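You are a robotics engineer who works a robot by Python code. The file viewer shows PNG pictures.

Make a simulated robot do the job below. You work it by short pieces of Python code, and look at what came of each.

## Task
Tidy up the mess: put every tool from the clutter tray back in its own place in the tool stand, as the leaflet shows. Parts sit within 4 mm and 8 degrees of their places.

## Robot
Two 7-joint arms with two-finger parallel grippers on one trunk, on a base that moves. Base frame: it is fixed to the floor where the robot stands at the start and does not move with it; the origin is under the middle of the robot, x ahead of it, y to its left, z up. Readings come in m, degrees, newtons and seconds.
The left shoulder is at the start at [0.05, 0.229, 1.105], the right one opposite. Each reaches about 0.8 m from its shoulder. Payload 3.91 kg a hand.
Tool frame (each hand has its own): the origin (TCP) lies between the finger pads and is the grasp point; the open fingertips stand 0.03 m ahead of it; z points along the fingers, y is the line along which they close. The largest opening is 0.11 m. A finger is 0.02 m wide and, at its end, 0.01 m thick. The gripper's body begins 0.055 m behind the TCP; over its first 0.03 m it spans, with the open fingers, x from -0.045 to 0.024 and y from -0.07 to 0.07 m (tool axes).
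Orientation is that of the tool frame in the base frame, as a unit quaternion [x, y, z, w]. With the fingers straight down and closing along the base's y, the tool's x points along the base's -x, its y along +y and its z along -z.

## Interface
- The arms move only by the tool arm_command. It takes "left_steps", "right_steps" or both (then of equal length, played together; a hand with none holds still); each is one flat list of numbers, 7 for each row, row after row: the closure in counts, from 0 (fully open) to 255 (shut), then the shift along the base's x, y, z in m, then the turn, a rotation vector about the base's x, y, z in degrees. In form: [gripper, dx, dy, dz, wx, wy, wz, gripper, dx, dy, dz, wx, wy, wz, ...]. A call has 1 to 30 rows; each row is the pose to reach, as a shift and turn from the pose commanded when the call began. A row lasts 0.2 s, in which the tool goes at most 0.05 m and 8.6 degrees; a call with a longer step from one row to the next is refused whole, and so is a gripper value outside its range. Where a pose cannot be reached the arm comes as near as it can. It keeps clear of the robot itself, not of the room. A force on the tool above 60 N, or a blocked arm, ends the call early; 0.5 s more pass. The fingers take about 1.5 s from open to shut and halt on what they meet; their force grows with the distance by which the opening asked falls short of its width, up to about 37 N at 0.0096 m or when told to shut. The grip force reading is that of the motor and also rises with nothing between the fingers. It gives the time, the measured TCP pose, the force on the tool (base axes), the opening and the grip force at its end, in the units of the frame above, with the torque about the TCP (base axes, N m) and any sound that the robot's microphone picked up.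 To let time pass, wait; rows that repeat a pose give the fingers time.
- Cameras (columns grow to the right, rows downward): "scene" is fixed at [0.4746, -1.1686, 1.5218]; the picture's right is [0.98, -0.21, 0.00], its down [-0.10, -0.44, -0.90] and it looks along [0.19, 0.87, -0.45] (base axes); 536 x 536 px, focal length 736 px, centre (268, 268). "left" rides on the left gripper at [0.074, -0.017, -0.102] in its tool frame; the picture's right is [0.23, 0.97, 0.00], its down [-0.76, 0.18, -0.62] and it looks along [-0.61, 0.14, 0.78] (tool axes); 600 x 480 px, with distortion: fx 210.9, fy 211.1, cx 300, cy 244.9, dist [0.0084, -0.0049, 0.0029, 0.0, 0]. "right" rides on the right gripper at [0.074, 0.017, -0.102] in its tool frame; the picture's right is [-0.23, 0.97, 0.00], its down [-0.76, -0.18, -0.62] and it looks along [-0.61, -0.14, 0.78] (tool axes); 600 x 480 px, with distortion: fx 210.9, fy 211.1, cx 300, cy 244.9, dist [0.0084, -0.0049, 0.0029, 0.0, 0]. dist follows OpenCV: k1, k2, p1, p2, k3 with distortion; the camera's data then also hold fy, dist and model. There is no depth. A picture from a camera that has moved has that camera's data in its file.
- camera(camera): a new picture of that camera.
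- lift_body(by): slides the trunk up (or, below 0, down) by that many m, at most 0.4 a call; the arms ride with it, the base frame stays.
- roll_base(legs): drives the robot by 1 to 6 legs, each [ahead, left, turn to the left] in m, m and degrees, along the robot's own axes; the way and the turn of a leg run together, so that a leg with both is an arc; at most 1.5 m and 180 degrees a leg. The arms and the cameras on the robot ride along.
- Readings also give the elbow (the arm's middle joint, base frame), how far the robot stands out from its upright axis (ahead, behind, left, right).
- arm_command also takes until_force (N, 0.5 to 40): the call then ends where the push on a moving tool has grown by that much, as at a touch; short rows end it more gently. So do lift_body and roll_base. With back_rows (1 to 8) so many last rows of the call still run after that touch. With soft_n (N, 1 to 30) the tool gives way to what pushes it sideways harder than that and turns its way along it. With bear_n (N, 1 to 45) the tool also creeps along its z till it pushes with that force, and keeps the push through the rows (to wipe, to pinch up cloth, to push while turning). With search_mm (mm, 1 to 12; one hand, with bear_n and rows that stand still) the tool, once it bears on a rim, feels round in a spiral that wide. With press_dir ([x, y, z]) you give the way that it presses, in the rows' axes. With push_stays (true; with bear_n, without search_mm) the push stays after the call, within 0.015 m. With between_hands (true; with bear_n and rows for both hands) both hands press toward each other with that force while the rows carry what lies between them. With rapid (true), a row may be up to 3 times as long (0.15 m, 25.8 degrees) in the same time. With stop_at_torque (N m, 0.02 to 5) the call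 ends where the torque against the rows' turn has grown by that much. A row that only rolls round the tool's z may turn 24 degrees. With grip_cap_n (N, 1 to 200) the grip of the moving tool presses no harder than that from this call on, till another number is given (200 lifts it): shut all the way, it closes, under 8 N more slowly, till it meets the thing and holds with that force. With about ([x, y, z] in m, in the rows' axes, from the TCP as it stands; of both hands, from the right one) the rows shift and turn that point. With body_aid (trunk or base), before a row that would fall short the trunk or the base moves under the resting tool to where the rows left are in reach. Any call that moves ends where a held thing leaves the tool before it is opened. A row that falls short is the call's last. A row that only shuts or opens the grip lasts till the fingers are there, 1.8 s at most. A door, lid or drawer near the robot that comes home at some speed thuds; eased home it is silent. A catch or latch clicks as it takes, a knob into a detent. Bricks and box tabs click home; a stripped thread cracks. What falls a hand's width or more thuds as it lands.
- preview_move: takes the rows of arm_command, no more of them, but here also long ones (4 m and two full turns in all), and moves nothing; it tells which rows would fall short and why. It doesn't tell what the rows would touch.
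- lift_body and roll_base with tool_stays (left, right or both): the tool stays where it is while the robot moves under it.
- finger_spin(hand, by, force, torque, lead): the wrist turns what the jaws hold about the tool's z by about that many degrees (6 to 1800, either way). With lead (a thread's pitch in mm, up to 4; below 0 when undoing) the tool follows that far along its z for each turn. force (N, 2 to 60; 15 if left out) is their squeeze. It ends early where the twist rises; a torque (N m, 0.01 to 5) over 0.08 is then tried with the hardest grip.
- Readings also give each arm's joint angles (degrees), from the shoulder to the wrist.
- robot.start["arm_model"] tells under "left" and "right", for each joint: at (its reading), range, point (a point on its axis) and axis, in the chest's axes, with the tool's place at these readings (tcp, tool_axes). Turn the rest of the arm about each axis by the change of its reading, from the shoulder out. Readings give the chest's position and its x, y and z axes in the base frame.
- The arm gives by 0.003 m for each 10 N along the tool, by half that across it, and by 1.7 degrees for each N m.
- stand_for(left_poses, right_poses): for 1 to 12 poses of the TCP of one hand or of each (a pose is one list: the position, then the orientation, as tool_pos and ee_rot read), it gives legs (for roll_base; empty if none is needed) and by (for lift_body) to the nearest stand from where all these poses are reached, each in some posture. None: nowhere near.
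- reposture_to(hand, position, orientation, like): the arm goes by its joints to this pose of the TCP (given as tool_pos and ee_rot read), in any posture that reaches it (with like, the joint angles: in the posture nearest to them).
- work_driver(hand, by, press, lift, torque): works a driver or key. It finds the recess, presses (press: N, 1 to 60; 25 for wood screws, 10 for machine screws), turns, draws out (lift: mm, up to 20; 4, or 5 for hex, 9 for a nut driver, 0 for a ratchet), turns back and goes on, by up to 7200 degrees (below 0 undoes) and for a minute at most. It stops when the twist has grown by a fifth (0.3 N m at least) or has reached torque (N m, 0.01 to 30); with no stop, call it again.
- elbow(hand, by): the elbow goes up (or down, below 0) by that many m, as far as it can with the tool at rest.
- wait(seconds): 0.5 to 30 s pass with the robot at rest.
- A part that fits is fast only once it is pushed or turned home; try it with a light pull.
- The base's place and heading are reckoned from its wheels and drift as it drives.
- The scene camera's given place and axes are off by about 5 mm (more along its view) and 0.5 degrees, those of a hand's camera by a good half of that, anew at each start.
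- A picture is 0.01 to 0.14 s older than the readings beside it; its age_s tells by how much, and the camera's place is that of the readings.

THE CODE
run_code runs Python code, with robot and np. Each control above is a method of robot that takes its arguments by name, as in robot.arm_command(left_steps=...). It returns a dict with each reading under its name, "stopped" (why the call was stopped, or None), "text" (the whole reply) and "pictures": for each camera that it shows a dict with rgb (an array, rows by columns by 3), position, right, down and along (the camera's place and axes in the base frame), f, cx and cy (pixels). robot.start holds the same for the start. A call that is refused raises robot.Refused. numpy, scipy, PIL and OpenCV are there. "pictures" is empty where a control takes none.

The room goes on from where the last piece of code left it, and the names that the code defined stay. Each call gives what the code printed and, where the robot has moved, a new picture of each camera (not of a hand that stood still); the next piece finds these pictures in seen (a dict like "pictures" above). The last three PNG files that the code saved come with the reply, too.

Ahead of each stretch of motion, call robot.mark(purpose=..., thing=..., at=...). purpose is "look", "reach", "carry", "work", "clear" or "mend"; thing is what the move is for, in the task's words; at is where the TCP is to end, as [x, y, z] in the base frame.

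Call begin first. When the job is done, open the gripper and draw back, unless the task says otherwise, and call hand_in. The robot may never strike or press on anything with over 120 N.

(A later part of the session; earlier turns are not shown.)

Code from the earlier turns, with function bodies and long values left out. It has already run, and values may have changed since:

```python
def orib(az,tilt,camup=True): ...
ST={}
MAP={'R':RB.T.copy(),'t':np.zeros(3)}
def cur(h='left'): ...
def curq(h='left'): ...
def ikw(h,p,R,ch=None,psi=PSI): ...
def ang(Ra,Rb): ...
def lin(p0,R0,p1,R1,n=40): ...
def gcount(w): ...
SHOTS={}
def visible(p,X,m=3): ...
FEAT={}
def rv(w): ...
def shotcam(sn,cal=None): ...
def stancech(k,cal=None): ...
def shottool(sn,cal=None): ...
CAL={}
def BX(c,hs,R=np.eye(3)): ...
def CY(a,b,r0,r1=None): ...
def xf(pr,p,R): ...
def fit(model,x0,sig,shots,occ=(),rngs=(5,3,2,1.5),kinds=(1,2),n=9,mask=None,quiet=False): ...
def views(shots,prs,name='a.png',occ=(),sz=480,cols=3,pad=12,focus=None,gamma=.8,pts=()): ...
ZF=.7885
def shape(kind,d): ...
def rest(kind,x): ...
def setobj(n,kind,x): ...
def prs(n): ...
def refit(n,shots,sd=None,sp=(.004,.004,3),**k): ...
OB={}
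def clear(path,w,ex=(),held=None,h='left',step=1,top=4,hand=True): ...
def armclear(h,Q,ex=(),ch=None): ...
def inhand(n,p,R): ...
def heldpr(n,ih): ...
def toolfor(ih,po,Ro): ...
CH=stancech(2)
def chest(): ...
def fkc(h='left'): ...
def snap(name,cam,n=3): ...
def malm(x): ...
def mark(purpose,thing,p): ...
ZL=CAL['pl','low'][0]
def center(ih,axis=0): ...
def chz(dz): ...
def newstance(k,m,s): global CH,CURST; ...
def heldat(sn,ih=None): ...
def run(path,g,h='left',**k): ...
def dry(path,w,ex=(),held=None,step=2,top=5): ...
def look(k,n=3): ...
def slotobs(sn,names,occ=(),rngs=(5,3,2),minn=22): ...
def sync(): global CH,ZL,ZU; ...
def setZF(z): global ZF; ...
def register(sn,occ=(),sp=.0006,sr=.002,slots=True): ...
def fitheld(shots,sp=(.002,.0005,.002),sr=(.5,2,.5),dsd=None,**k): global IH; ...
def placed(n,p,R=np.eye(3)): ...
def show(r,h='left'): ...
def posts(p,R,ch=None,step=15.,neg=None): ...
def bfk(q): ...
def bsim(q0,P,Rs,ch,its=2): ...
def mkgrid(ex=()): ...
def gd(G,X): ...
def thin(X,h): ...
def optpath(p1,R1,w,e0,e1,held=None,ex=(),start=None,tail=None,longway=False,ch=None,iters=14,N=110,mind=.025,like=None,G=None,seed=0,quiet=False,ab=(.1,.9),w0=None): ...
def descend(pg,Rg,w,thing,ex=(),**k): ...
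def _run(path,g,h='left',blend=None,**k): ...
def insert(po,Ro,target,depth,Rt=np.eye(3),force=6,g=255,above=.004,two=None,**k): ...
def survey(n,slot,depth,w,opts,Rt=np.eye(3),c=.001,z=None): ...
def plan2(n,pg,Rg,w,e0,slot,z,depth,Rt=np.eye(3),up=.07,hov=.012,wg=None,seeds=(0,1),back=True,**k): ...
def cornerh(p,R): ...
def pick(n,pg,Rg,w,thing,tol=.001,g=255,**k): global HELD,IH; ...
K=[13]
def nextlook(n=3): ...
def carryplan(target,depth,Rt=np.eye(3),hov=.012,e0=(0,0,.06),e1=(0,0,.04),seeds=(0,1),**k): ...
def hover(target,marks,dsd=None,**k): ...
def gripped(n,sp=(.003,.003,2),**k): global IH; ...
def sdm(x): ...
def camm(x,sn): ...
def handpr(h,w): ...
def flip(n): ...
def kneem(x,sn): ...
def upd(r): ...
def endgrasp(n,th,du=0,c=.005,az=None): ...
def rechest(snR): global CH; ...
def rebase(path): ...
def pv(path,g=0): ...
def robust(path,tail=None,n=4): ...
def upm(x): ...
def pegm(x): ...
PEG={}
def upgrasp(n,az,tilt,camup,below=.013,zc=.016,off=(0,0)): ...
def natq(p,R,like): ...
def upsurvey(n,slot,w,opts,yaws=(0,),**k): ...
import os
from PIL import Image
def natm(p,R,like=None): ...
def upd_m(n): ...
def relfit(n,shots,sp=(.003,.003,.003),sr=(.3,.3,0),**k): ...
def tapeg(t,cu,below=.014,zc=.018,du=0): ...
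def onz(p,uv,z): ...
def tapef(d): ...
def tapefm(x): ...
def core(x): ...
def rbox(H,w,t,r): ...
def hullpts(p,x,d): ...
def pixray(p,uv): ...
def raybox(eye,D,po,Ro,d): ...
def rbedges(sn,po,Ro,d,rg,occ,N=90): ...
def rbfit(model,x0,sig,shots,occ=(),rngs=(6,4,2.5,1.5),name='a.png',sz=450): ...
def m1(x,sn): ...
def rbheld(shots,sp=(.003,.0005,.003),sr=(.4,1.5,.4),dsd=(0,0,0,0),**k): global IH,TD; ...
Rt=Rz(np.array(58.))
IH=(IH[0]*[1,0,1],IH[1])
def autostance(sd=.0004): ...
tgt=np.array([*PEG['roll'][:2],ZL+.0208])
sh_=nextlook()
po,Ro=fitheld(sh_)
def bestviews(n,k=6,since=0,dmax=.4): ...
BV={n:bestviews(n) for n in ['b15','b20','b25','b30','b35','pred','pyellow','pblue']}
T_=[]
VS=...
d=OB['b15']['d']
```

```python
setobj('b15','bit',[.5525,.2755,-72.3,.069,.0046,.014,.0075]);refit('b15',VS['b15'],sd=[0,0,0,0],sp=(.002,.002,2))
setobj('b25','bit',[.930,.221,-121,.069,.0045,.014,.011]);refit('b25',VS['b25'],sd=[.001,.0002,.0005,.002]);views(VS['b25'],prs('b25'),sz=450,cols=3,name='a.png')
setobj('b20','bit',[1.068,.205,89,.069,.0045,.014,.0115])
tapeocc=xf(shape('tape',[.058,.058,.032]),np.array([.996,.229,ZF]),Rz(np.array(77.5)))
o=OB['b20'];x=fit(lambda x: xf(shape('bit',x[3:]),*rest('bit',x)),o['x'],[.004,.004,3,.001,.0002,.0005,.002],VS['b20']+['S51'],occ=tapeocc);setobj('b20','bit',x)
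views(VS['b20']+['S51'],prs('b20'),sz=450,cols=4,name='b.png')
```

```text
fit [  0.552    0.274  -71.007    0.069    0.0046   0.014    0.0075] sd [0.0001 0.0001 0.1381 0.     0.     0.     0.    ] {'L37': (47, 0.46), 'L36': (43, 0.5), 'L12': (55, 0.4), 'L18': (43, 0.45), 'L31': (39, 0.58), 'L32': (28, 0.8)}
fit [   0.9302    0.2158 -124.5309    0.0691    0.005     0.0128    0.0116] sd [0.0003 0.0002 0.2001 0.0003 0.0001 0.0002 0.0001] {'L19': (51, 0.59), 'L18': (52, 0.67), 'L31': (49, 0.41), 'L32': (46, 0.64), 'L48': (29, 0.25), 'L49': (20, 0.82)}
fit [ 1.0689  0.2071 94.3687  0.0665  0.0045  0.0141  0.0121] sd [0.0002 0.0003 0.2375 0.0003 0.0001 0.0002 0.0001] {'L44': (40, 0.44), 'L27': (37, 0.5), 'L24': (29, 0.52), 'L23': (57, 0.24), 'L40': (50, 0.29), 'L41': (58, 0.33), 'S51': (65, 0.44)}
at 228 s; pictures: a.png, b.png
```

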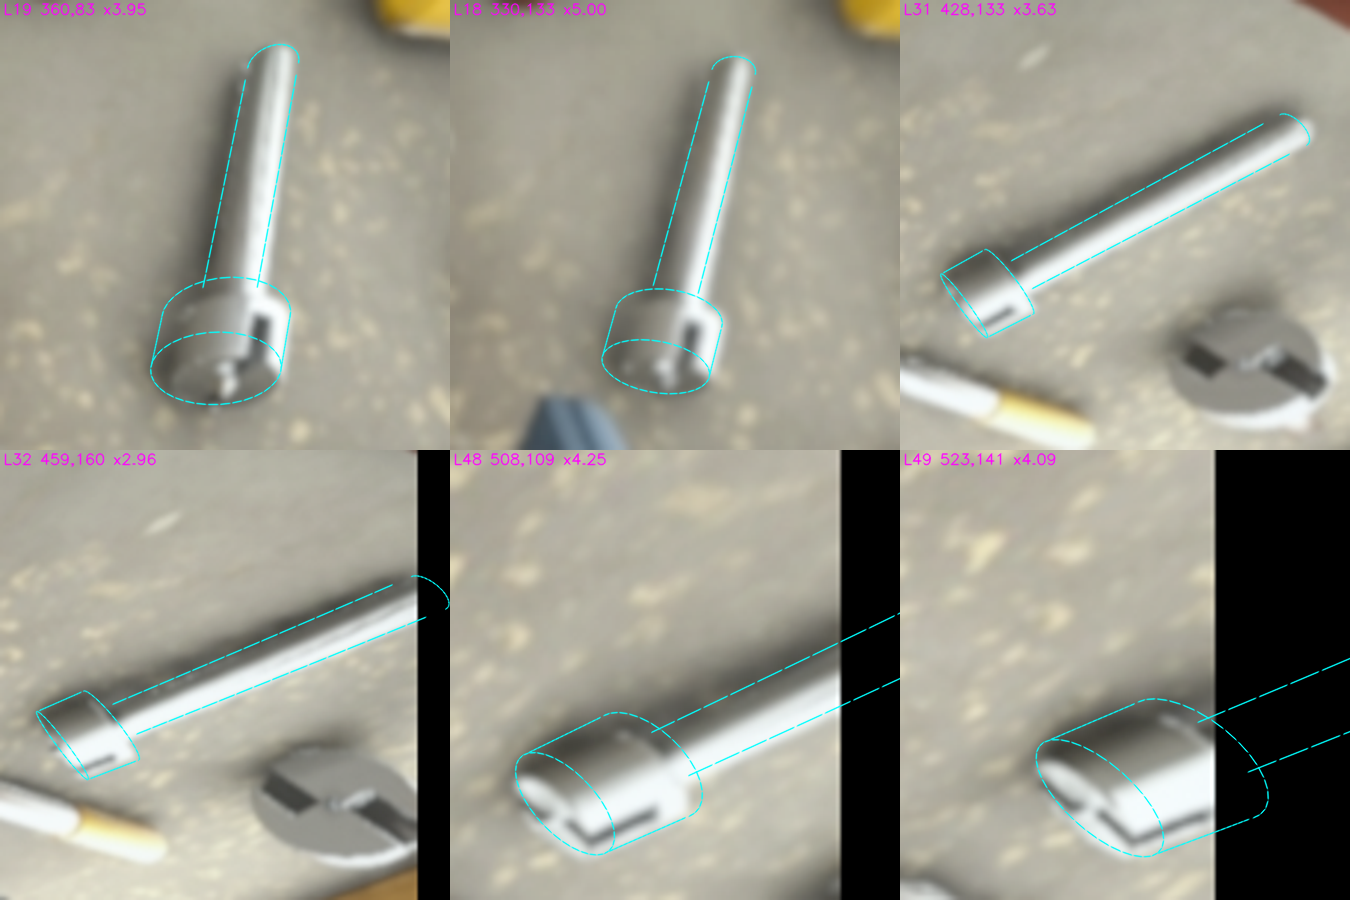

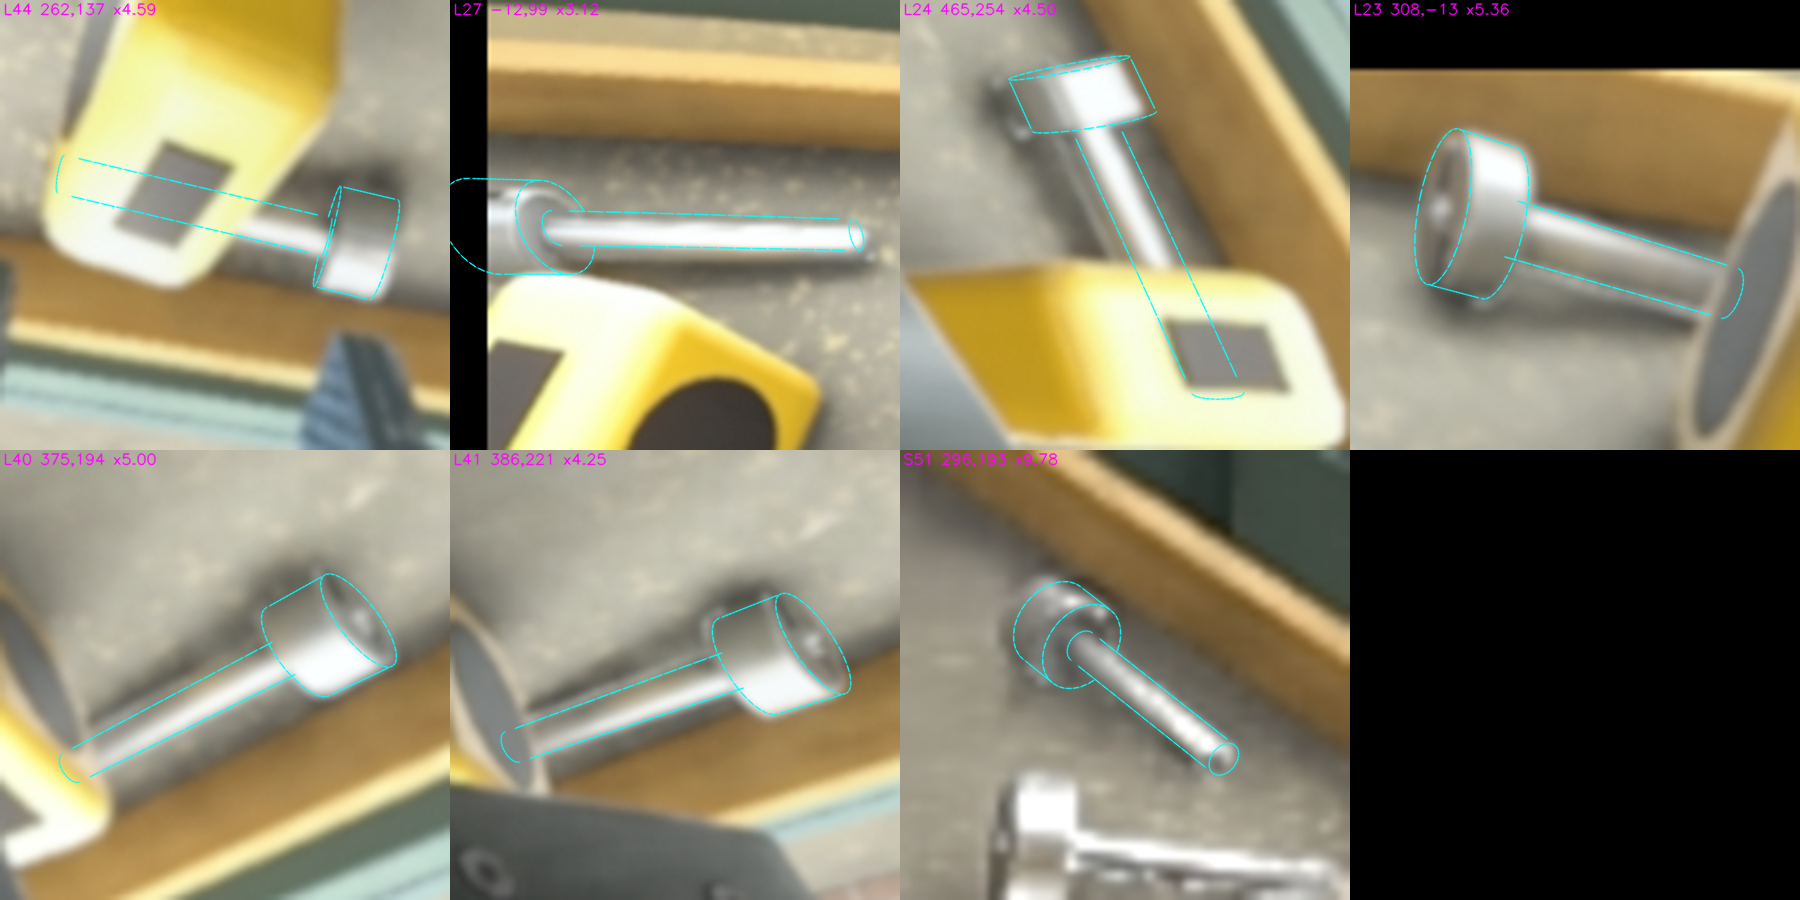

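```python
xa,xb=OB['b25']['x'].copy(),OB['b20']['x'].copy()
setobj('b20','bit',[xa[0],xa[1],xa[2],.069,.0046,.014,.010]);refit('b20',VS['b25'],sd=[0,0,0,0],sp=(.002,.002,2))
setobj('b25','bit',[xb[0]+.0002,xb[1]-.002,xb[2],.069,.0046,.014,.0125])
for n,hr in (('b30',.015),('b35',.0175)): setobj(n,'bit',[*OB[n]['x'][:3],.069,.0046,.014,hr])
def headc(n): o=OB[n];return o['p']+o['R'][:,2]*(o['d'][0]+o['d'][2]/2)
def headgrasp(n,th,side=False,c=.002,roll=0,dz=0):
    o=OB[n];ax=o['R'][:,2];R=orib(np.degrees(np.arctan2(-ax[1],-ax[0])),th,side);k=np.array([.01*np.sign(-R[2,0]),0,.03]);hc=headc(n);h0=np.array([0,0,.019])
    lam=min(1,(hc[2]-ZF-c)/-(R@(k-h0))[2]);ht=k+lam*(h0-k);R=rv(ax*np.radians(roll))@R;return hc-R@ht+[0,0,dz],R
HD=.028
def anyq(p,R):
    q,m,E=ikw('left',p,R)
    if len(q)==0: return -1
    k=E[:,2]>.97;return round(m[k].max()) if k.any() else -1
def bitsurvey(n,hole,opts,azs,gf=None,w=None,depth=None):
    w=w or OB[n]['d'][3]*2+.012
    for th,side in opts:
        p,R=(gf or headgrasp)(n,th,side);q,m=natq(p,R,curq());m2=natq(p+[0,0,.06],R,curq())[1];c1=clear((p,R),w,ex=[n,'table'],top=1);s=''
        for az in azs:
            pp,Rp=toolfor(inhand(n,p,R),FEAT[hole]['X']-[0,0,depth or HD],Rz(np.array(az+90.)));qq,mm=natq(pp,Rp,curq());mm=min(mm,natq(pp+[0,0,.05],Rp,curq())[1]);c2=clear((pp,Rp),w,ex=[n],top=1)
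            s+=' | az%d m%d %s %s'%(az,mm,'%.0f%s'%c2[0][:2] if c2 else '','' if qq is None else qq.round().astype(int))
        print(n,th,side,'m%d/%d'%(min(m,m2),anyq(p,R)),'%.0f%s'%c1[0][:2] if c1 else '','' if q is None else q.round().astype(int),s)
for n in ('b35','b30','b20','b15'):
    bitsurvey(n,'h'+n[1:],[(25,False),(35,False),(45,False),(35,True),(45,True),(55,True)],(-90,-70))
```

```text
fit [   0.93      0.2165 -124.8412    0.069     0.0046    0.014     0.01  ] sd [0.0002 0.0002 0.2102 0.     0.     0.     0.    ] {'L19': (33, 0.69), 'L18': (26, 0.43), 'L31': (29, 0.76), 'L32': (29, 0.96), 'L48': (24, 0.66), 'L49': (19, 0.41)}
b35 25 False m46/52 11pyellow [  85   93 -101   54  102  -53   -7]  | az-90 m33 10roll [  84   48  -94  109   46  -38 -132] | az-70 m30 10roll [  84   41  -96  113   30  -60 -104]
b35 35 False m45/48 11pyellow [  80   99 -100   64  103  -38   -4]  | az-90 m23 9roll [  83   44  -88  105   61  -49 -145] | az-70 m35 11roll [  88   38  -94  108   46  -63 -113]
b35 45 False m39/44 10pyellow [  80  103 -105   71  102  -23   -1]  | az-90 m17 9roll [  82   39  -83   99   69  -62 -152] | az-70 m38 12roll [  86   35  -88  101   59  -70 -124]
b35 35 True m12/48 11pyellow [ -1 105 -48  64 146 -24 157]  | az-90 m38 9roll [ 79  44 -83 105  59 -52  33] | az-70 m35 11roll [ 79  38 -84 108  44 -67  62]
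b35 45 True m14/44 10pyellow [ 21 105 -67  71 149 -11 150]  | az-90 m45 9roll [ 79  39 -78  99  67 -65  27] | az-70 m36 12roll [ 83  35 -84 101  57 -72  55]
b35 55 True m10/43 7b20 [  63  104 -100   75  126   -2  162]  | az-90 m35 10roll [ 82  33 -78  91  74 -75  23] | az-70 m30 14roll [ 82  31 -79  93  66 -81  47]
b30 25 False m1/23 121rim [  28  141 -102  121   44   -5   94]  | az-90 m20 4dbig [  81   60  -94  122   38  -37 -128] | az-70 m16 12dbig [  82   51  -97  126   23  -62 -100]
b30 35 False m3/19 46rim [  27  140 -107  125  -30  -18  165]  | az-90 m24 5dbig [  80   56  -87  119   56  -49 -141] | az-70 m20 12dbig [  87   49  -95  123   40  -64 -109]
b30 45 False m8/16 17rim [ -24  128  -93  128  -46  -61 -154]  | az-90 m22 7dbig [  85   52  -87  114   67  -58 -147] | az-70 m26 12dbig [  85   46  -88  117   55  -71 -119]
b30 35 True m3/19 90rim [ -6 134 -98 125 -55 -36  26]  | az-90 m24 5dbig [ 74  56 -80 119  55 -51  36] | az-70 m20 12dbig [ 76  49 -83 123  39 -69  66]
b30 45 True m7/16 55b15 [   4  131 -105  128  -46  -48   11]  | az-90 m29 7dbig [ 79  51 -81 114  66 -61  32] | az-70 m26 12dbig [ 80  46 -82 117  53 -73  59]
b30 55 True m10/15 38b15 [  21  129 -116  129  -43  -57   -3]  | az-90 m36 9dbig [ 79  45 -76 108  72 -74  27] | az-70 m29 12dbig [ 83  42 -82 110  65 -79  54]
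b20 25 False m24/44 16pyellow [ 66  97 -82  82  70 -78 101]  | az-90 m1 20dsm [  63   85  -85  140   26  -27 -126] | az-70 m-1 24dmid 
b20 35 False m23/43 15pyellow [ 73  96 -90  87  58 -82 109]  | az-90 m3 22dmid [  69   81  -82  139   50  -40 -142] | az-70 m-1 24dmid 
b20 45 False m19/41 11pyellow [  95   94 -114   90   47  -88  115]  | az-90 m7 22dmid [  87   76  -94  136   63  -50 -146] | az-70 m2 24dmid [  78   69  -84  141   47  -70 -115]
b20 35 True m23/43 15pyellow [ 73  96 -90  87  58 -82 -71]  | az-90 m3 22dmid [ 69  81 -82 139  50 -40  38] | az-70 m-1 24dmid 
b20 45 True m21/41 11pyellow [  95   94 -114   90   47  -88  -65]  | az-90 m7 22dmid [ 72  76 -77 136  63 -54  32] | az-70 m2 24dmid [ 78  69 -84 141  47 -70  65]
b20 55 True m18/34 7pyellow [-21  81   5  91  31 -97 -65]  | az-90 m11 22dmid [ 83  70 -84 132  73 -64  31] | az-70 m8 24dmid [ 76  64 -76 136  61 -78  58]
b15 25 False m4/8 25rim [  96  135 -108  136   71 -108  167]  | az-90 m-1 27dsm  | az-70 m-1 27dsm 
b15 35 False m-1/10 25rim   | az-90 m-1 27dsm  | az-70 m-1 27dsm 
b15 45 False m-1/13 26rim   | az-90 m-1 27dsm [  16   89  -25  144   64  -46 -152] | az-70 m-1 27dsm 
b15 35 True m7/10 25rim [ 68 122 -97 134  79 -99  -1]  | az-90 m-1 27dsm  | az-70 m-1 27dsm 
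b15 45 True m9/13 26rim [  50  113  -86  131   83 -100    5]  | az-90 m-1 27dsm [ 16  89 -25 144  64 -46  28] | az-70 m-1 27dsm 
b15 55 True m12/17 26rim [ 10 109 -56 127  90 -97  10]  | az-90 m3 27dsm [ 69  82 -71 141  73 -61  27] | az-70 m-1 27dsm
at 228 s; pictures: none, as the robot has not moved
```

```python
import contextlib
@contextlib.contextmanager
def trunkat(dz):
    global CH
    c0=CH;CH=(c0[0]+[0,0,dz],c0[1])
    try: yield
    finally: CH=c0
with trunkat(.1): print(chest()[0])
for dz in (.08,.14):
  with trunkat(dz):
    print('--- dz',dz)
    bitsurvey('b30','h30',[(10,False),(20,False),(30,False),(20,True),(35,True),(50,True)],(-90,-70))
    bitsurvey('b20','h20',[(35,False),(45,False),(45,True),(55,True)],(-90,-105))
    bitsurvey('b15','h15',[(45,False),(45,True),(55,True),(62,True)],(-90,-105))
```

```text
[ 0.139  -0.0235  1.1601]
--- dz 0.08
b30 10 False m10/37 120rim [  50  129 -110  107   98  -27   34]  | az-90 m24 1dmid [  69   57 -106  114  -32  -28  -73] | az-70 m19 12dbig [  74   47 -113  119  -20  -61  -72]
b30 20 False m10/31 121rim [  40  128 -111  113   52  -10   83]  | az-90 m23 4dbig [  76   57 -107  116    0  -28  -97] | az-70 m18 12dbig [  74   49 -107  120   -2  -58  -85]
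b30 30 False m9/27 121rim [  45  129 -118  117   -5  -18  134]  | az-90 m24 4dbig [  77   55 -101  116   30  -34 -124] | az-70 m20 12dbig [  79   48 -105  119   17  -57  -95]
b30 20 True m10/31 121rim [  29  126 -107  113   17   -6  -58]  | az-90 m23 4dbig [ 58  58 -85 116  13 -29  61] | az-70 m18 12dbig [ 64  50 -95 120  -1 -57  86]
b30 35 True m16/25 90rim [  38  126 -119  119  -26  -27  -22]  | az-90 m26 5dbig [ 68  54 -88 115  43 -42  42] | az-70 m22 12dbig [ 71  48 -93 118  26 -61  73]
b30 50 True m17/24 47b15 [  25  114 -120  120  -39  -58   -3]  | az-90 m33 8dbig [ 71  48 -83 109  60 -59  30] | az-70 m30 12dbig [ 72  44 -85 111  49 -69  58]
b20 35 False m10/43 15pyellow [ 105   89 -137   81   59  -70  117]  | az-90 m6 22dmid [  72   77 -103  133   24  -31 -125] | az-105 m2 18dsm [  3  63 -19 126  70 -44 166]
b20 45 False m30/39 11pyellow [ 60  86 -94  82  48 -76 125]  | az-90 m8 22dmid [  74   74  -97  132   45  -42 -139] | az-105 m0 23dmid [ 113   68 -140  126   67  -22 -163]
b20 45 True m30/39 11pyellow [ 60  86 -94  82  48 -76 -55]  | az-90 m8 22dmid [ 74  74 -97 132  45 -42  41] | az-105 m14 23dmid [ 72  75 -93 126  70 -36   6]
b20 55 True m26/33 7pyellow [  69   82 -108   82   42  -82  -47]  | az-90 m12 22dmid [ 74  69 -91 129  59 -55  34] | az-105 m17 23dmid [ 73  70 -88 125  73 -51   8]
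b15 45 False m0/21 26rim [  43  102  -93  123   77  -89 -170]  | az-90 m1 27dsm [  68   85  -97  139   41  -36 -141] | az-105 m2 24dsm [-12  64  -2 132  71 -55 166]
b15 45 True m14/21 26rim [  60  102 -107  123   75  -92    9]  | az-90 m1 27dsm [ 68  85 -97 139  41 -36  39] | az-105 m8 24dsm [ 62  86 -87 132  73 -30  -2]
b15 55 True m15/27 26rim [  61   95 -110  117   79 -100   12]  | az-90 m4 27dsm [ 74  80 -95 137  55 -49  32] | az-105 m9 25dsm [ 71  81 -90 132  73 -45   3]
b15 62 True m9/16 22rim [   3   89  -54  113   81 -105   13]  | az-90 m6 27dsm [ 69  76 -86 135  63 -60  29] | az-105 m11 26dsm [ 67  77 -82 131  74 -57   6]
--- dz 0.14
b30 10 False m18/35 120rim [  57  120 -121  101   90  -21   41]  | az-90 m30 1dmid [  69   51 -116  105  -50  -33  -53] | az-70 m26 12dbig [  69   43 -118  110  -29  -61  -63]
b30 20 False m18/36 121rim [  61  123 -127  106   45  -16   82]  | az-90 m29 4dbig [  66   53 -105  108  -16  -26  -87] | az-70 m24 12dbig [  74   43 -118  113  -12  -56  -72]
b30 30 False m17/27 121rim [  48  117 -127  110  -22  -24  154]  | az-90 m29 4dbig [  73   52 -107  109   15  -29 -111] | az-70 m25 12dbig [  75   44 -112  113    7  -53  -87]
b30 20 True m20/36 121rim [  46  118 -121  106   16  -11  -62]  | az-90 m29 4dbig [ 50  54 -85 108  -2 -24  70] | az-70 m24 12dbig [  61   46 -102  113  -12  -54   96]
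b30 35 True m20/33 90rim [  34  112 -123  111  -34  -36   -8]  | az-90 m30 5dbig [ 65  51 -95 109  32 -35  49] | az-70 m26 12dbig [ 64  46 -95 112  17 -56  76]
b30 50 True m22/33 47b15 [  25  101 -124  111  -36  -64    1]  | az-90 m35 8dbig [ 68  46 -90 104  55 -51  33] | az-70 m33 12dbig [ 70  42 -93 107  43 -61  62]
b20 35 False m10/51 15pyellow [  63   82 -105   73   60  -62  121]  | az-90 m12 22dmid [  64   72 -106  126    4  -27 -111] | az-105 m13 18dsm [  83   71 -124  119   28   -8 -139]
b20 45 False m38/44 11pyellow [  58   79 -102   74   50  -69  130]  | az-90 m12 22dmid [  68   70 -103  126   31  -36 -132] | az-105 m8 23dmid [  93   67 -129  121   52  -19 -156]
b20 45 True m38/45 11pyellow [  58   79 -102   74   50  -69  -50]  | az-90 m12 22dmid [ 58  70 -91 126  34 -38  43] | az-105 m18 23dmid [ 66  71 -98 121  60 -28   9]
b20 55 True m33/39 7pyellow [  61   74 -110   72   44  -75  -42]  | az-90 m15 22dmid [ 70  66 -98 124  48 -48  38] | az-105 m19 23dmid [ 68  67 -95 120  65 -43   9]
b15 45 False m2/30 26rim [  60   93 -117  114   74  -83 -168]  | az-90 m6 27dsm [  58   80  -97  132   23  -31 -131] | az-105 m12 24dsm [-15  49  -2 126  64 -59 154]
b15 45 True m21/30 26rim [  60   93 -117  114   74  -83   12]  | az-90 m6 27dsm [ 58  80 -97 132  23 -31  49] | az-105 m12 24dsm [ 54  81 -90 126  61 -23   2]
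b15 55 True m15/25 26rim [  55   85 -113  108   78  -90   14]  | az-90 m7 27dsm [ 66  76 -99 132  42 -42  38] | az-105 m12 25dsm [ 64  78 -94 127  63 -38   6]
b15 62 True m9/19 22rim [  51   80 -111  103   81  -96   14]  | az-90 m9 27dsm [ 65  73 -93 130  52 -52  33] | az-105 m13 26dsm [ 63  74 -89 126  65 -49   7]
at 228 s; pictures: none, as the robot has not moved
```

```python
refit('pyellow',['L19','L45','L49','L32','L48','L44'],sd=[.003,.001,.003,.001,.003]);views(['L19','L45','L49','L32','L48','L44'],prs('pyellow'),sz=400)
pg,Rg=headgrasp('b35',37,False);Rt=Rz(np.array(18.))
path=plan2('b35',pg,Rg,.05,[0,0,.07],FEAT['h35']['X'],ZL,HD,Rt=Rt,up=.055,wg=.035)
print(path[0][::10].round(3).tolist());print(clear((path[0][:30],path[1][:30]),.068,step=1))
```

```text
fit [ 0.8794  0.1145 -8.3155  0.0953  0.0064  0.0473  0.0068  0.0172] sd [0.0003 0.0001 0.0825 0.0003 0.     0.0002 0.     0.0004] {'L19': (90, 0.64), 'L45': (38, 0.59), 'L49': (109, 0.33), 'L32': (111, 0.5), 'L48': (110, 0.35), 'L44': (9, 1.33)}
cost 21.8 rows 20 endq [  83.  100. -103.   66.  102.  -35.   -3.] margin [ 76.  43.  44.  46.  62.  13. 103.] mid clear 29 arm 22 ikerr 1.1 zmax 1.00
cost 21.9 rows 20 endq [  81.  100. -101.   66.  102.  -35.   -3.] margin [ 78.  43.  46.  47.  62.  14. 103.] mid clear 28 arm 22 ikerr 1.1 zmax 0.99
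[(-4.4, 'roll', 0, (3, -25, 30)), (7.1, 'pegs', 0, (3, -25, 30)), (12.2, 'stand', 0, (10, 35, 30)), (26.0, 'dbig', 0, (10, 40, -11))]
every row is in reach
cost 251.5 rows 29 endq [ 87.  39. -92. 107.  50. -63. 242.] margin [ 63.  35.  44.  36.  51.  22. -70.] mid clear 46 arm 15 ikerr 5.4 zmax 1.14
[[0.599, -0.442, 0.868], [0.612, -0.42, 0.929], [0.645, -0.369, 0.971], [0.686, -0.307, 0.995], [0.728, -0.25, 1.003], [0.768, -0.198, 0.998], [0.807, -0.145, 0.986], [0.844, -0.088, 0.971], [0.879, -0.028, 0.956], [0.913, 0.035, 0.94], [0.943, 0.095, 0.924], [0.965, 0.14, 0.903]]
[(4.3, 'roll', 1, (3, -34, 30)), (12.2, 'stand', 0, (10, 44, 30)), (15.7, 'pegs', 1, (3, -34, 30)), (19.1, 'dbig', 0, (10, 49, -11))]
at 228 s; pictures: scene, a.png
```

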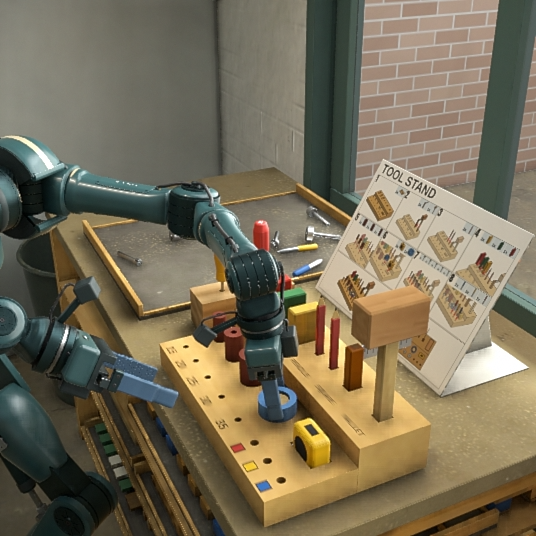

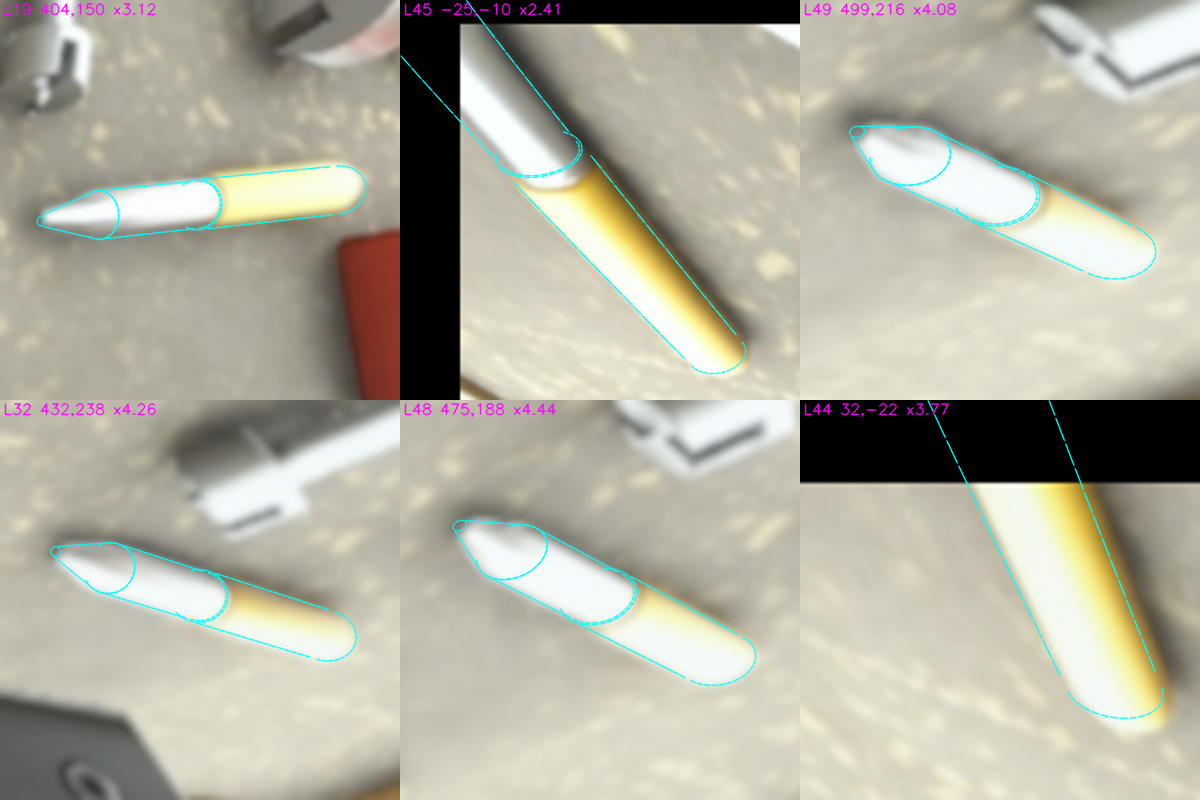

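```python
def carrytest(n,pg,Rg,qstart,hole,azs,wg,depth=None,hov=.012,lws=(False,True),**k):
    G=mkgrid([n]);ih=inhand(n,pg,Rg);depth=depth or HD
    for az in azs:
        ph,Rh=toolfor(ih,FEAT[hole]['X']+[0,0,hov],Rz(np.array(az+90.)))
        for lw in lws:
            print(az,'long' if lw else 'short','%.0f'%ang(Rg,Rh),end=' ')
            optpath(ph,Rh,wg,np.array([0,0,.06]),np.array([0,0,.04]),held=heldpr(n,ih),start=qstart,tail=lin(ph,Rh,ph-[0,0,hov+depth],Rh,4),G=G,longway=lw,**k)
q_=natq(pg,Rg,np.array([81,100,-101,66,102,-35,-3.]))[0]
carrytest('b35',pg,Rg,q_,'h35',(-60,-75,-90),.035,lws=(True,))
carrytest('b35',pg,Rg,q_,'h35',(-130,-150),.035,lws=(False,))
```

```text
-60 long 150 cost 38.7 rows 32 endq [  90.   34.  -96.  106.   47.  -71. -103.] margin [72. 34. 45. 30. 62. 40. 62.] mid clear 39 arm 25 ikerr 1.1 zmax 1.03
-75 long 139 cost 39.8 rows 34 endq [  90.   39.  -96.  107.   52.  -58. -120.] margin [71. 34. 45. 31. 62. 52. 44.] mid clear 36 arm 24 ikerr 1.1 zmax 1.04
-90 long 128 cost 41.0 rows 35 endq [  90.   43.  -96.  104.   65.  -47. -143.] margin [71. 32. 45. 28. 61. 61. 22.] mid clear 35 arm 25 ikerr 1.4 zmax 1.05
-130 short 102 cost 31.5 rows 24 endq [ 90.  41. -96.  83. 119. -50. 136.] margin [72. 41. 45. 49. 27. 45. 33.] mid clear 39 arm 20 ikerr 1.6 zmax 1.04
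-150 short 92 cost 31.6 rows 24 endq [ 90.  33. -97.  67. 133. -66. 107.] margin [71. 42. 45. 61. 21. 33. 61.] mid clear 40 arm 22 ikerr 1.1 zmax 1.05
at 228 s; pictures: none, as the robot has not moved
```

```python
ih=inhand('b35',pg,Rg)
for az in (-115,-125,-135,-150):
    pp,Rp=toolfor(ih,FEAT['h35']['X']-[0,0,.03],Rz(np.array(az+90.)));qq,mm=natq(pp,Rp,np.array([90,41,-96,83,119,-50,136.]))
    print(az,mm.round(),qq.round(),clear((pp,Rp),.047,ex=['b35'],top=4),armclear('left',qq))
print(FEAT['h35'],FEAT['h30'],FEAT['h15'],FEAT['pr'])
```

```text
-115 18.0 [ 109.   39. -124.   93.  124.  -27.  154.] [(7.6, 'roll', 0, (-10, -34, 30)), (17.3, 'pegs', 0, (-10, -34, 30)), (24.3, 'dbig', 0, (-45, -24, -60)), (31.0, 'stand', 0, (-10, -34, 30))] [(67, 'sd'), (94, 'yellow')]
-125 28.0 [ 91.  42. -98.  87. 115. -46. 144.] [(9.8, 'roll', 0, (-10, -34, 30)), (20.8, 'pegs', 0, (-10, -34, 30)), (24.3, 'dbig', 0, (-45, -16, -60)), (31.0, 'stand', 0, (-10, -34, 30))] [(19, 'sd'), (79, 'penB')]
-135 39.0 [ 91.  39. -98.  79. 125. -53. 127.] [(13.8, 'roll', 0, (-10, -34, 30)), (24.3, 'dbig', 0, (-45, 8, -60)), (24.4, 'pegs', 0, (-10, -34, 23)), (31.0, 'stand', 0, (-10, -34, 30))] [(18, 'sd'), (59, 'penB')]
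-150 35.0 [ 87.  34. -92.  67. 129. -68. 109.] [(19.9, 'roll', 0, (-10, -34, 23)), (24.3, 'dbig', 0, (-45, 24, -60)), (26.8, 'penB', 0, (-41, -25, -165)), (30.4, 'pegs', 0, (-10, -34, 16))] [(9, 'sd'), (35, 'penB')]
{'X': array([ 0.5415, -0.4366,  0.8239]), 'r': 0.005, 'kind': 'dark', 'X0': array([ 0.5334, -0.4324,  0.829 ])} {'X': array([ 0.5412, -0.3736,  0.8239]), 'r': 0.005, 'kind': 'dark', 'X0': array([ 0.5335, -0.3695,  0.829 ])} {'X': array([ 0.5405, -0.2145,  0.824 ]), 'r': 0.005, 'kind': 'dark', 'X0': array([ 0.5335, -0.2088,  0.829 ])} {'X': array([ 0.5417, -0.4946,  0.8239]), 'r': 0.006, 'kind': 'dark', 'X0': array([ 0.5333, -0.491 ,  0.829 ])}
at 228 s; pictures: none, as the robot has not moved
```

```python
Rt=Rz(np.array(-38.))
path=plan2('b35',pg,Rg,.068,[0,0,.075],FEAT['h35']['X'],ZL,HD,up=.055,back=False,seeds=(0,))
c0=clear((path[0][:30],path[1][:30]),.068,step=1);assert c0[0][0]>3.5
mark('clear','blue tape roll',path[0][-1])
r=run(path,(gcount(.068),gcount(.05),.3,.7),gstart=gcount(.068))
sh_=nextlook();print('read-fk',((cur()[0]-fkc()[0])*1e3).round(1))
x0=OB['b35']['x'].copy();refit('b35',sh_[:1],sp=(.002,.002,1.5));print(((OB['b35']['x']-x0)[:3]*[1e3,1e3,1]).round(1))
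views([sh_[0],sh_[2]],prs('b35')+prs('pyellow'),sz=700,cols=2)
```

```text
cost 21.9 rows 20 endq [  81.  100. -101.   66.  102.  -35.   -3.] margin [ 76.  43.  46.  47.  62.  13. 103.] mid clear 36 arm 22 ikerr 1.1 zmax 0.99
[(4.5, 'roll', 0, (-3, -34, 23)), (12.2, 'stand', 0, (10, 44, 30)), (16.0, 'pegs', 0, (-3, -34, 23)), (19.1, 'dbig', 0, (10, 49, -11))]
every row is in reach
t 232.4  | p [0.9707 0.1592 0.8726] F [-0.1  0.4 -0.3] T [-0.03  0.02 -0.01] open 0.0497 gf 0.0 q [ 81. 104. -90.  69.  95. -45.   1.] elb [0.58 0.29 1.06]
  err mm [-1.7  3.3 -4.8] deg [ 0.25 -0.07  1.11] cmd-fk [ 1.7 -3.3  4.8] trunk 0.224
read-fk [-0.2  0.3  1.1]
fit [  1.0533   0.1261 159.5063   0.069    0.0046   0.014    0.0175] sd [0.0003 0.0003 0.2731 0.     0.     0.     0.    ] {'L52': (55, 0.55)}
[0.4 1.3 0.5]
at 232 s; pictures: scene, left, a.png
```

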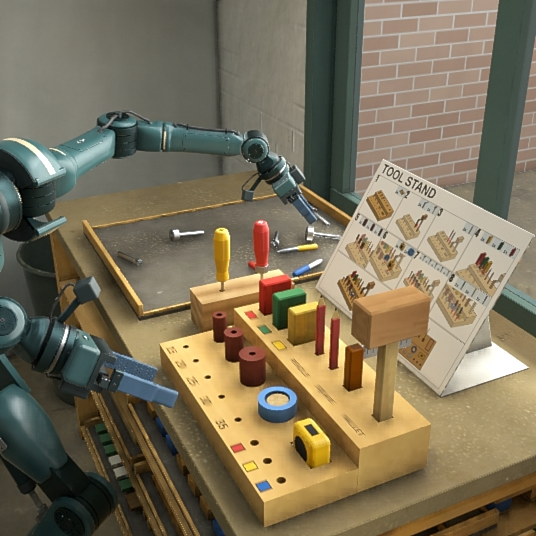

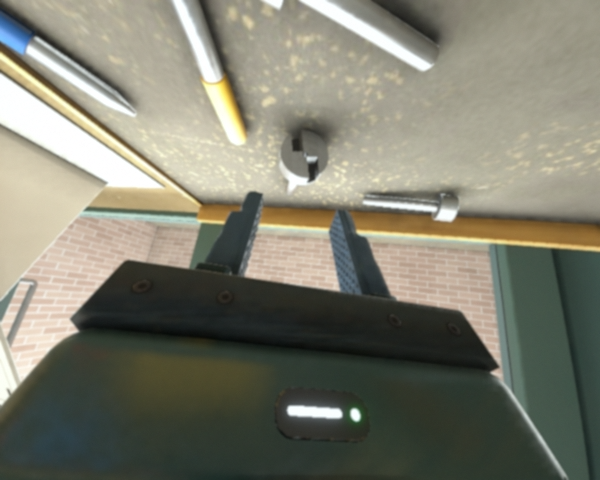

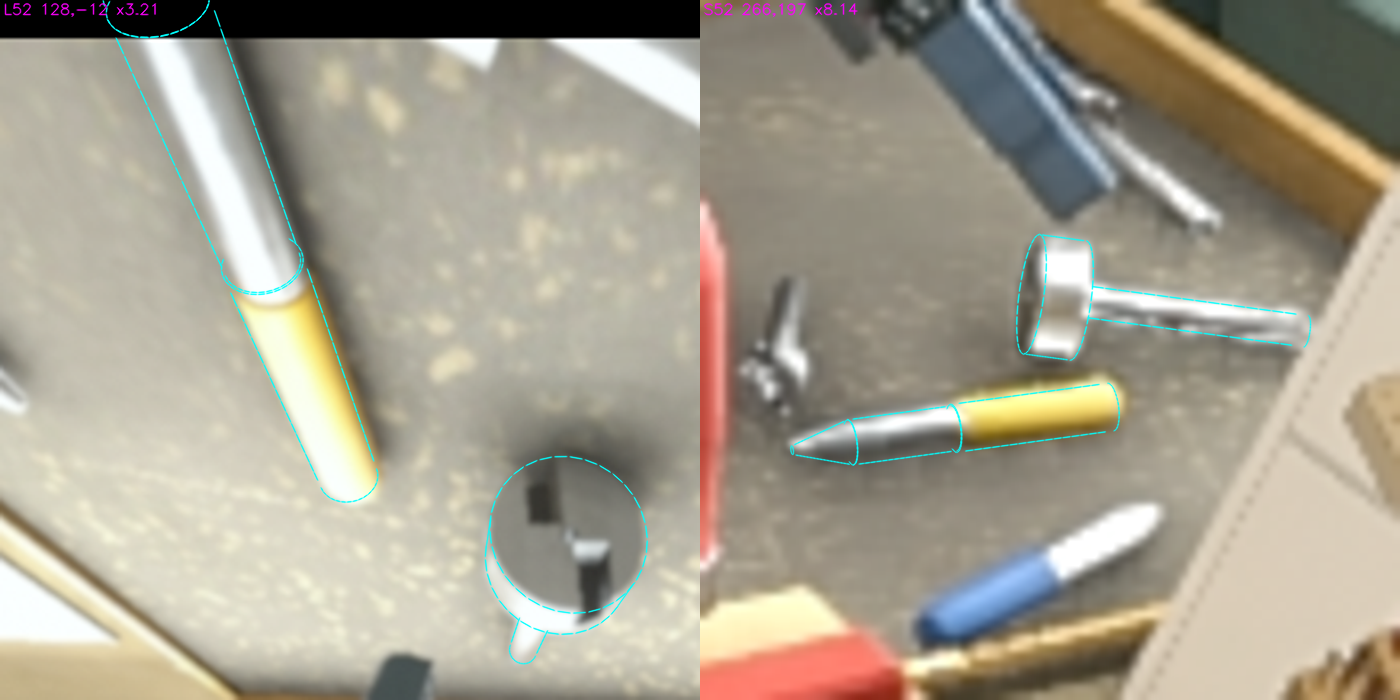

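```python
pg,Rg=headgrasp('b35',37,False,c=.0045)
pick('b35',pg,Rg,.05,'35 mm Forstner bit',tol=.002)
def bitgrip(n,sp=(.002,.0004,.002),sr=(.3,1,.3),**k):
    global IH
    K[0]+=1;sn='L%d'%K[0];snap(sn,'left',4);snap('S%d'%K[0],'scene',4);IH=center(inhand(n,*shottool(sn)));print('read-fk',((cur()[0]-fkc()[0])*1e3).round(1),'ih',IH[0].round(4))
    po,Ro=fitheld([sn],sp=sp,sr=sr,**k);views([sn,'S%d'%K[0]],heldat(sn),sz=600,cols=2);return sn
sn=bitgrip('b35')
```

```text
[(7.3, 'b35', 56, (10, -25, 30)), (10.9, 'pyellow', 76, (3, -35, 30)), (52.9, 'b20', 76, (10, 40, -11)), (92.6, 'rim', 76, (-10, 35, 30))]

  err mm [-1.   0.7 -2.7] deg [ 0.19 -0.14  0.4 ] cmd-fk [ 1.9 -2.3  5.1] trunk 0.224
  corner above floor 1.8 F [ 0.8  0.1 -0.4]
t 234.5  | p [0.9711 0.1564 0.8229] F [-0.2  1.1 -0.2] T [-0.01 -0.05 -0.04] open 0.0331 gf 36.9 q [ 78. 101. -99.  67. 100. -35.  -0.] elb [0.58 0.27 1.06]
  err mm [-0.4 -1.2 -0.7] deg [ 0.07  0.07 -0.07] cmd-fk [ 2.2 -1.1  5.8] trunk 0.224
  corner above floor 3.8
read-fk [-0.2  0.8  1.6] ih [-0.0521  0.      0.0758]
shift [ 0.6  0.1 -0.9] turn [0. 0. 0.] d [69.   4.6 14.  17.5] | end [1.0522 0.1262 0.7924] axis [-0.923  0.338  0.184] yaw -110.2
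at 235 s; pictures: scene, left, a.png
```

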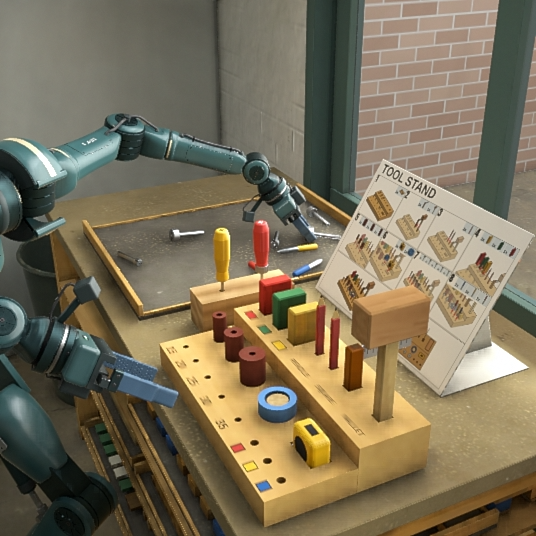

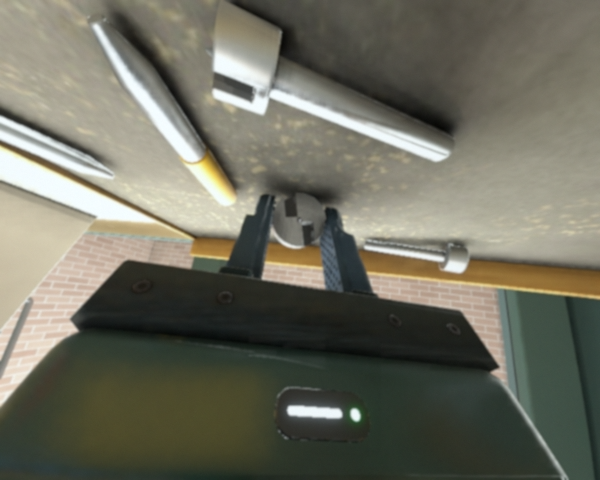

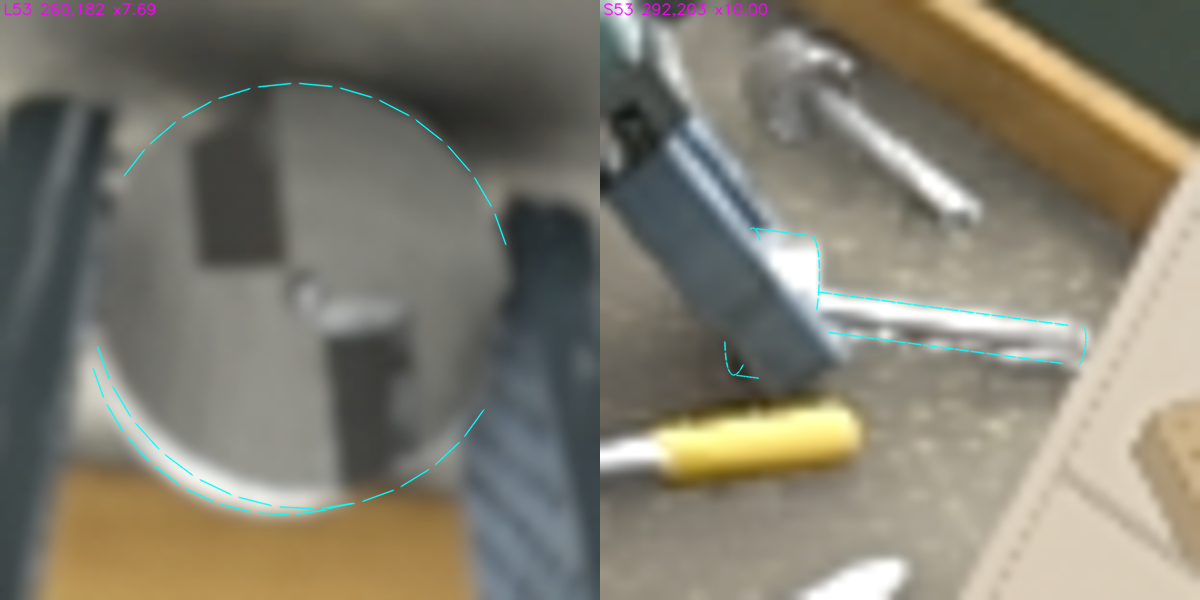

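```python
x0=OB['b20']['x'].copy()
x=fit(lambda x: xf(shape('bit',x[3:]),*rest('bit',x)),x0,[.002,.002,2,.002,.0005,.001,.001],['L53','L52','L45'],rngs=(12,8,5,3));print(x)
views(['L53','L52','L45'],xf(shape('bit',x[3:]),*rest('bit',x)),sz=600)
tgt=FEAT['h35']['X'].copy()
path,ok=carryplan(tgt,HD,Rt=Rt,hov=.014,e0=(-.005,0,.07),e1=(0,0,.04));print(ok,path[0][::10].round(3).tolist())
```

```text
fit [   0.9314    0.2167 -122.5463    0.0684    0.0049    0.0148    0.0072] sd [0.0001 0.0001 0.0598 0.0001 0.     0.0001 0.    ] {'L53': (64, 0.57), 'L52': (17, 0.98), 'L45': (16, 1.57)}
[   0.9314    0.2167 -122.5463    0.0684    0.0049    0.0148    0.0072]
cost 33.0 rows 26 endq [ 92.  41. -98.  85. 118. -48. 139.] margin [71. 41. 48. 56. 19. 41. 30.] mid clear 40 arm 21 ikerr 1.5 zmax 1.07
cost 32.6 rows 26 endq [ 91.  41. -97.  85. 118. -49. 139.] margin [69. 38. 48. 52. 23. 49. 30.] mid clear 39 arm 20 ikerr 1.4 zmax 1.05
[(18.2, 'pyellow', 0, (-3, -27, 30)), (22.0, 'stand', 117, (-51, -5, 75)), (26.2, 'roll', 114, (-54, -3, 73)), (35.9, 'yellow', 90, (-54, 3, 73))]
every row is in reach
True [[0.971, 0.156, 0.821], [0.958, 0.145, 0.877], [0.931, 0.115, 0.911], [0.897, 0.07, 0.94], [0.86, 0.013, 0.974], [0.823, -0.051, 1.008], [0.786, -0.118, 1.036], [0.748, -0.184, 1.05], [0.708, -0.248, 1.05], [0.66, -0.311, 1.034], [0.608, -0.369, 1.004], [0.565, -0.412, 0.965]]
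at 235 s; pictures: scene, a.png
```

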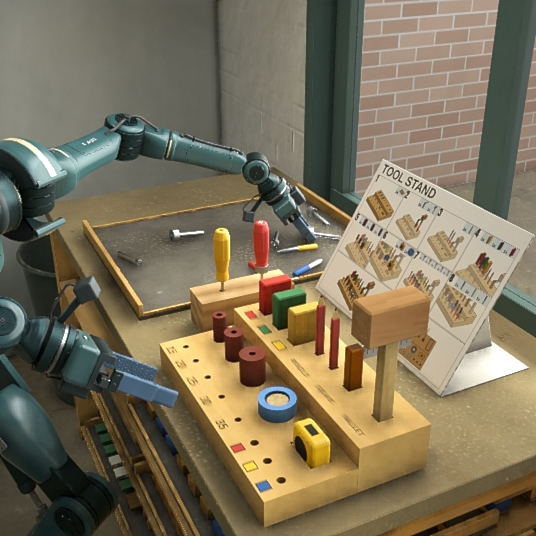

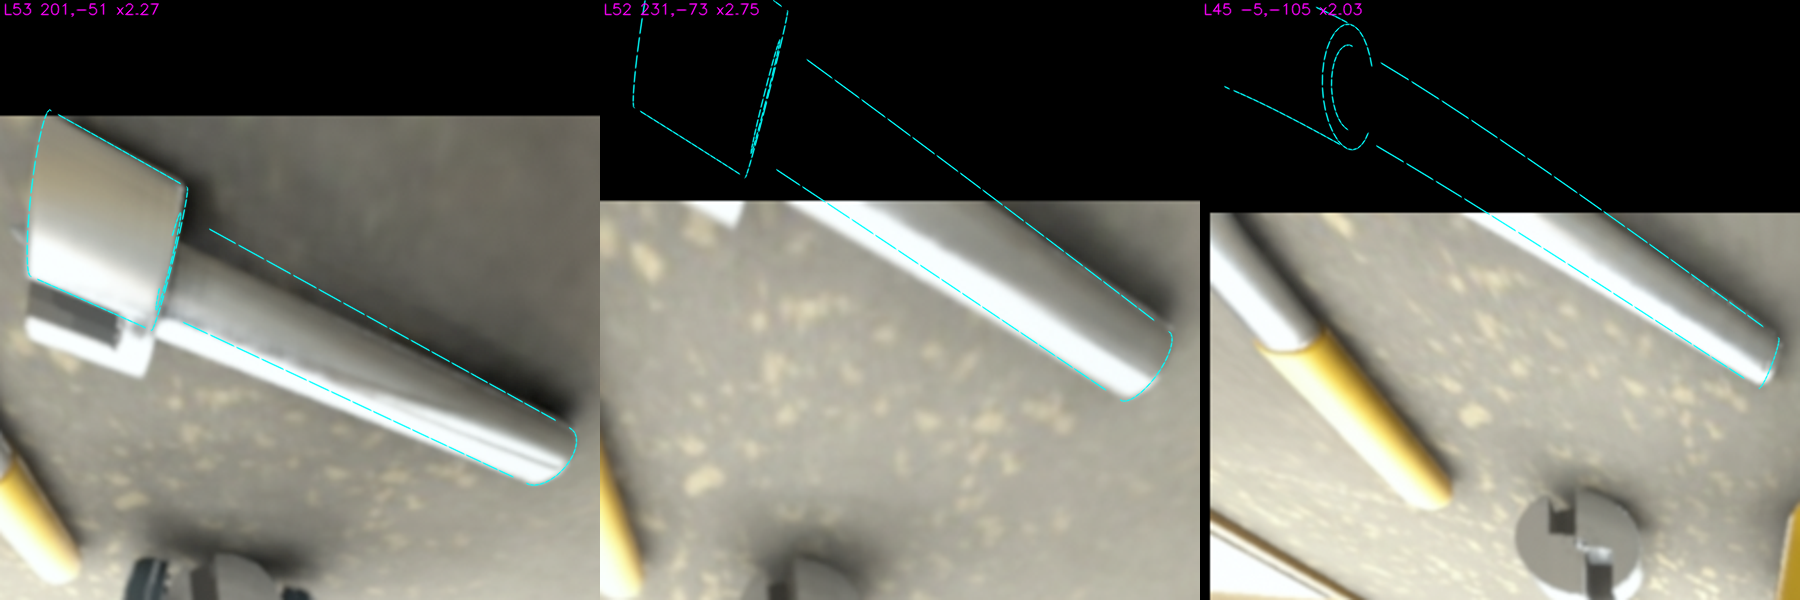

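```python
mark('carry','35 mm Forstner bit',path[0][-1]-[0,0,.014+HD])
run(path,255);print('read-fk',((cur()[0]-fkc()[0])*1e3).round(1))
def holem(h,r=.0056): X=FEAT[h]['X'];return [CY(X-[0,0,1e-5],X,r)]
sh_=nextlook();register(sh_[1],heldat(sh_[0]));register(sh_[0],heldat(sh_[0]),sp=.0007,sr=.002)
views(sh_,heldat(sh_[0])+holem('h35'),sz=620)
```

```text
t 240.1  | p [ 0.5472 -0.428   0.92  ] F [ 0.5  0.3 -0.5] T [ 0.01 -0.01 -0.04] open 0.0331 gf 37.2 q [ 96.  41. -99.  85. 120. -49. 142.] elb [ 0.65 -0.03  1.09]
  err mm [-1.1 -1.2 -7.9] deg [ 0.31 -0.12  1.13] cmd-fk [1.1 1.2 7.9] trunk 0.224
read-fk [-0.9  0.1  0.1]
  R54 9 marks, rms 0.04 corr [ 0.2 -0.3 -0.3 -1.6  0.1 -0.5]
  L54 3 marks, rms 0.08 corr [ 0.6 -0.  -0.1  0.1 -0.4  0.7]
at 240 s; pictures: scene, left, a.png
```

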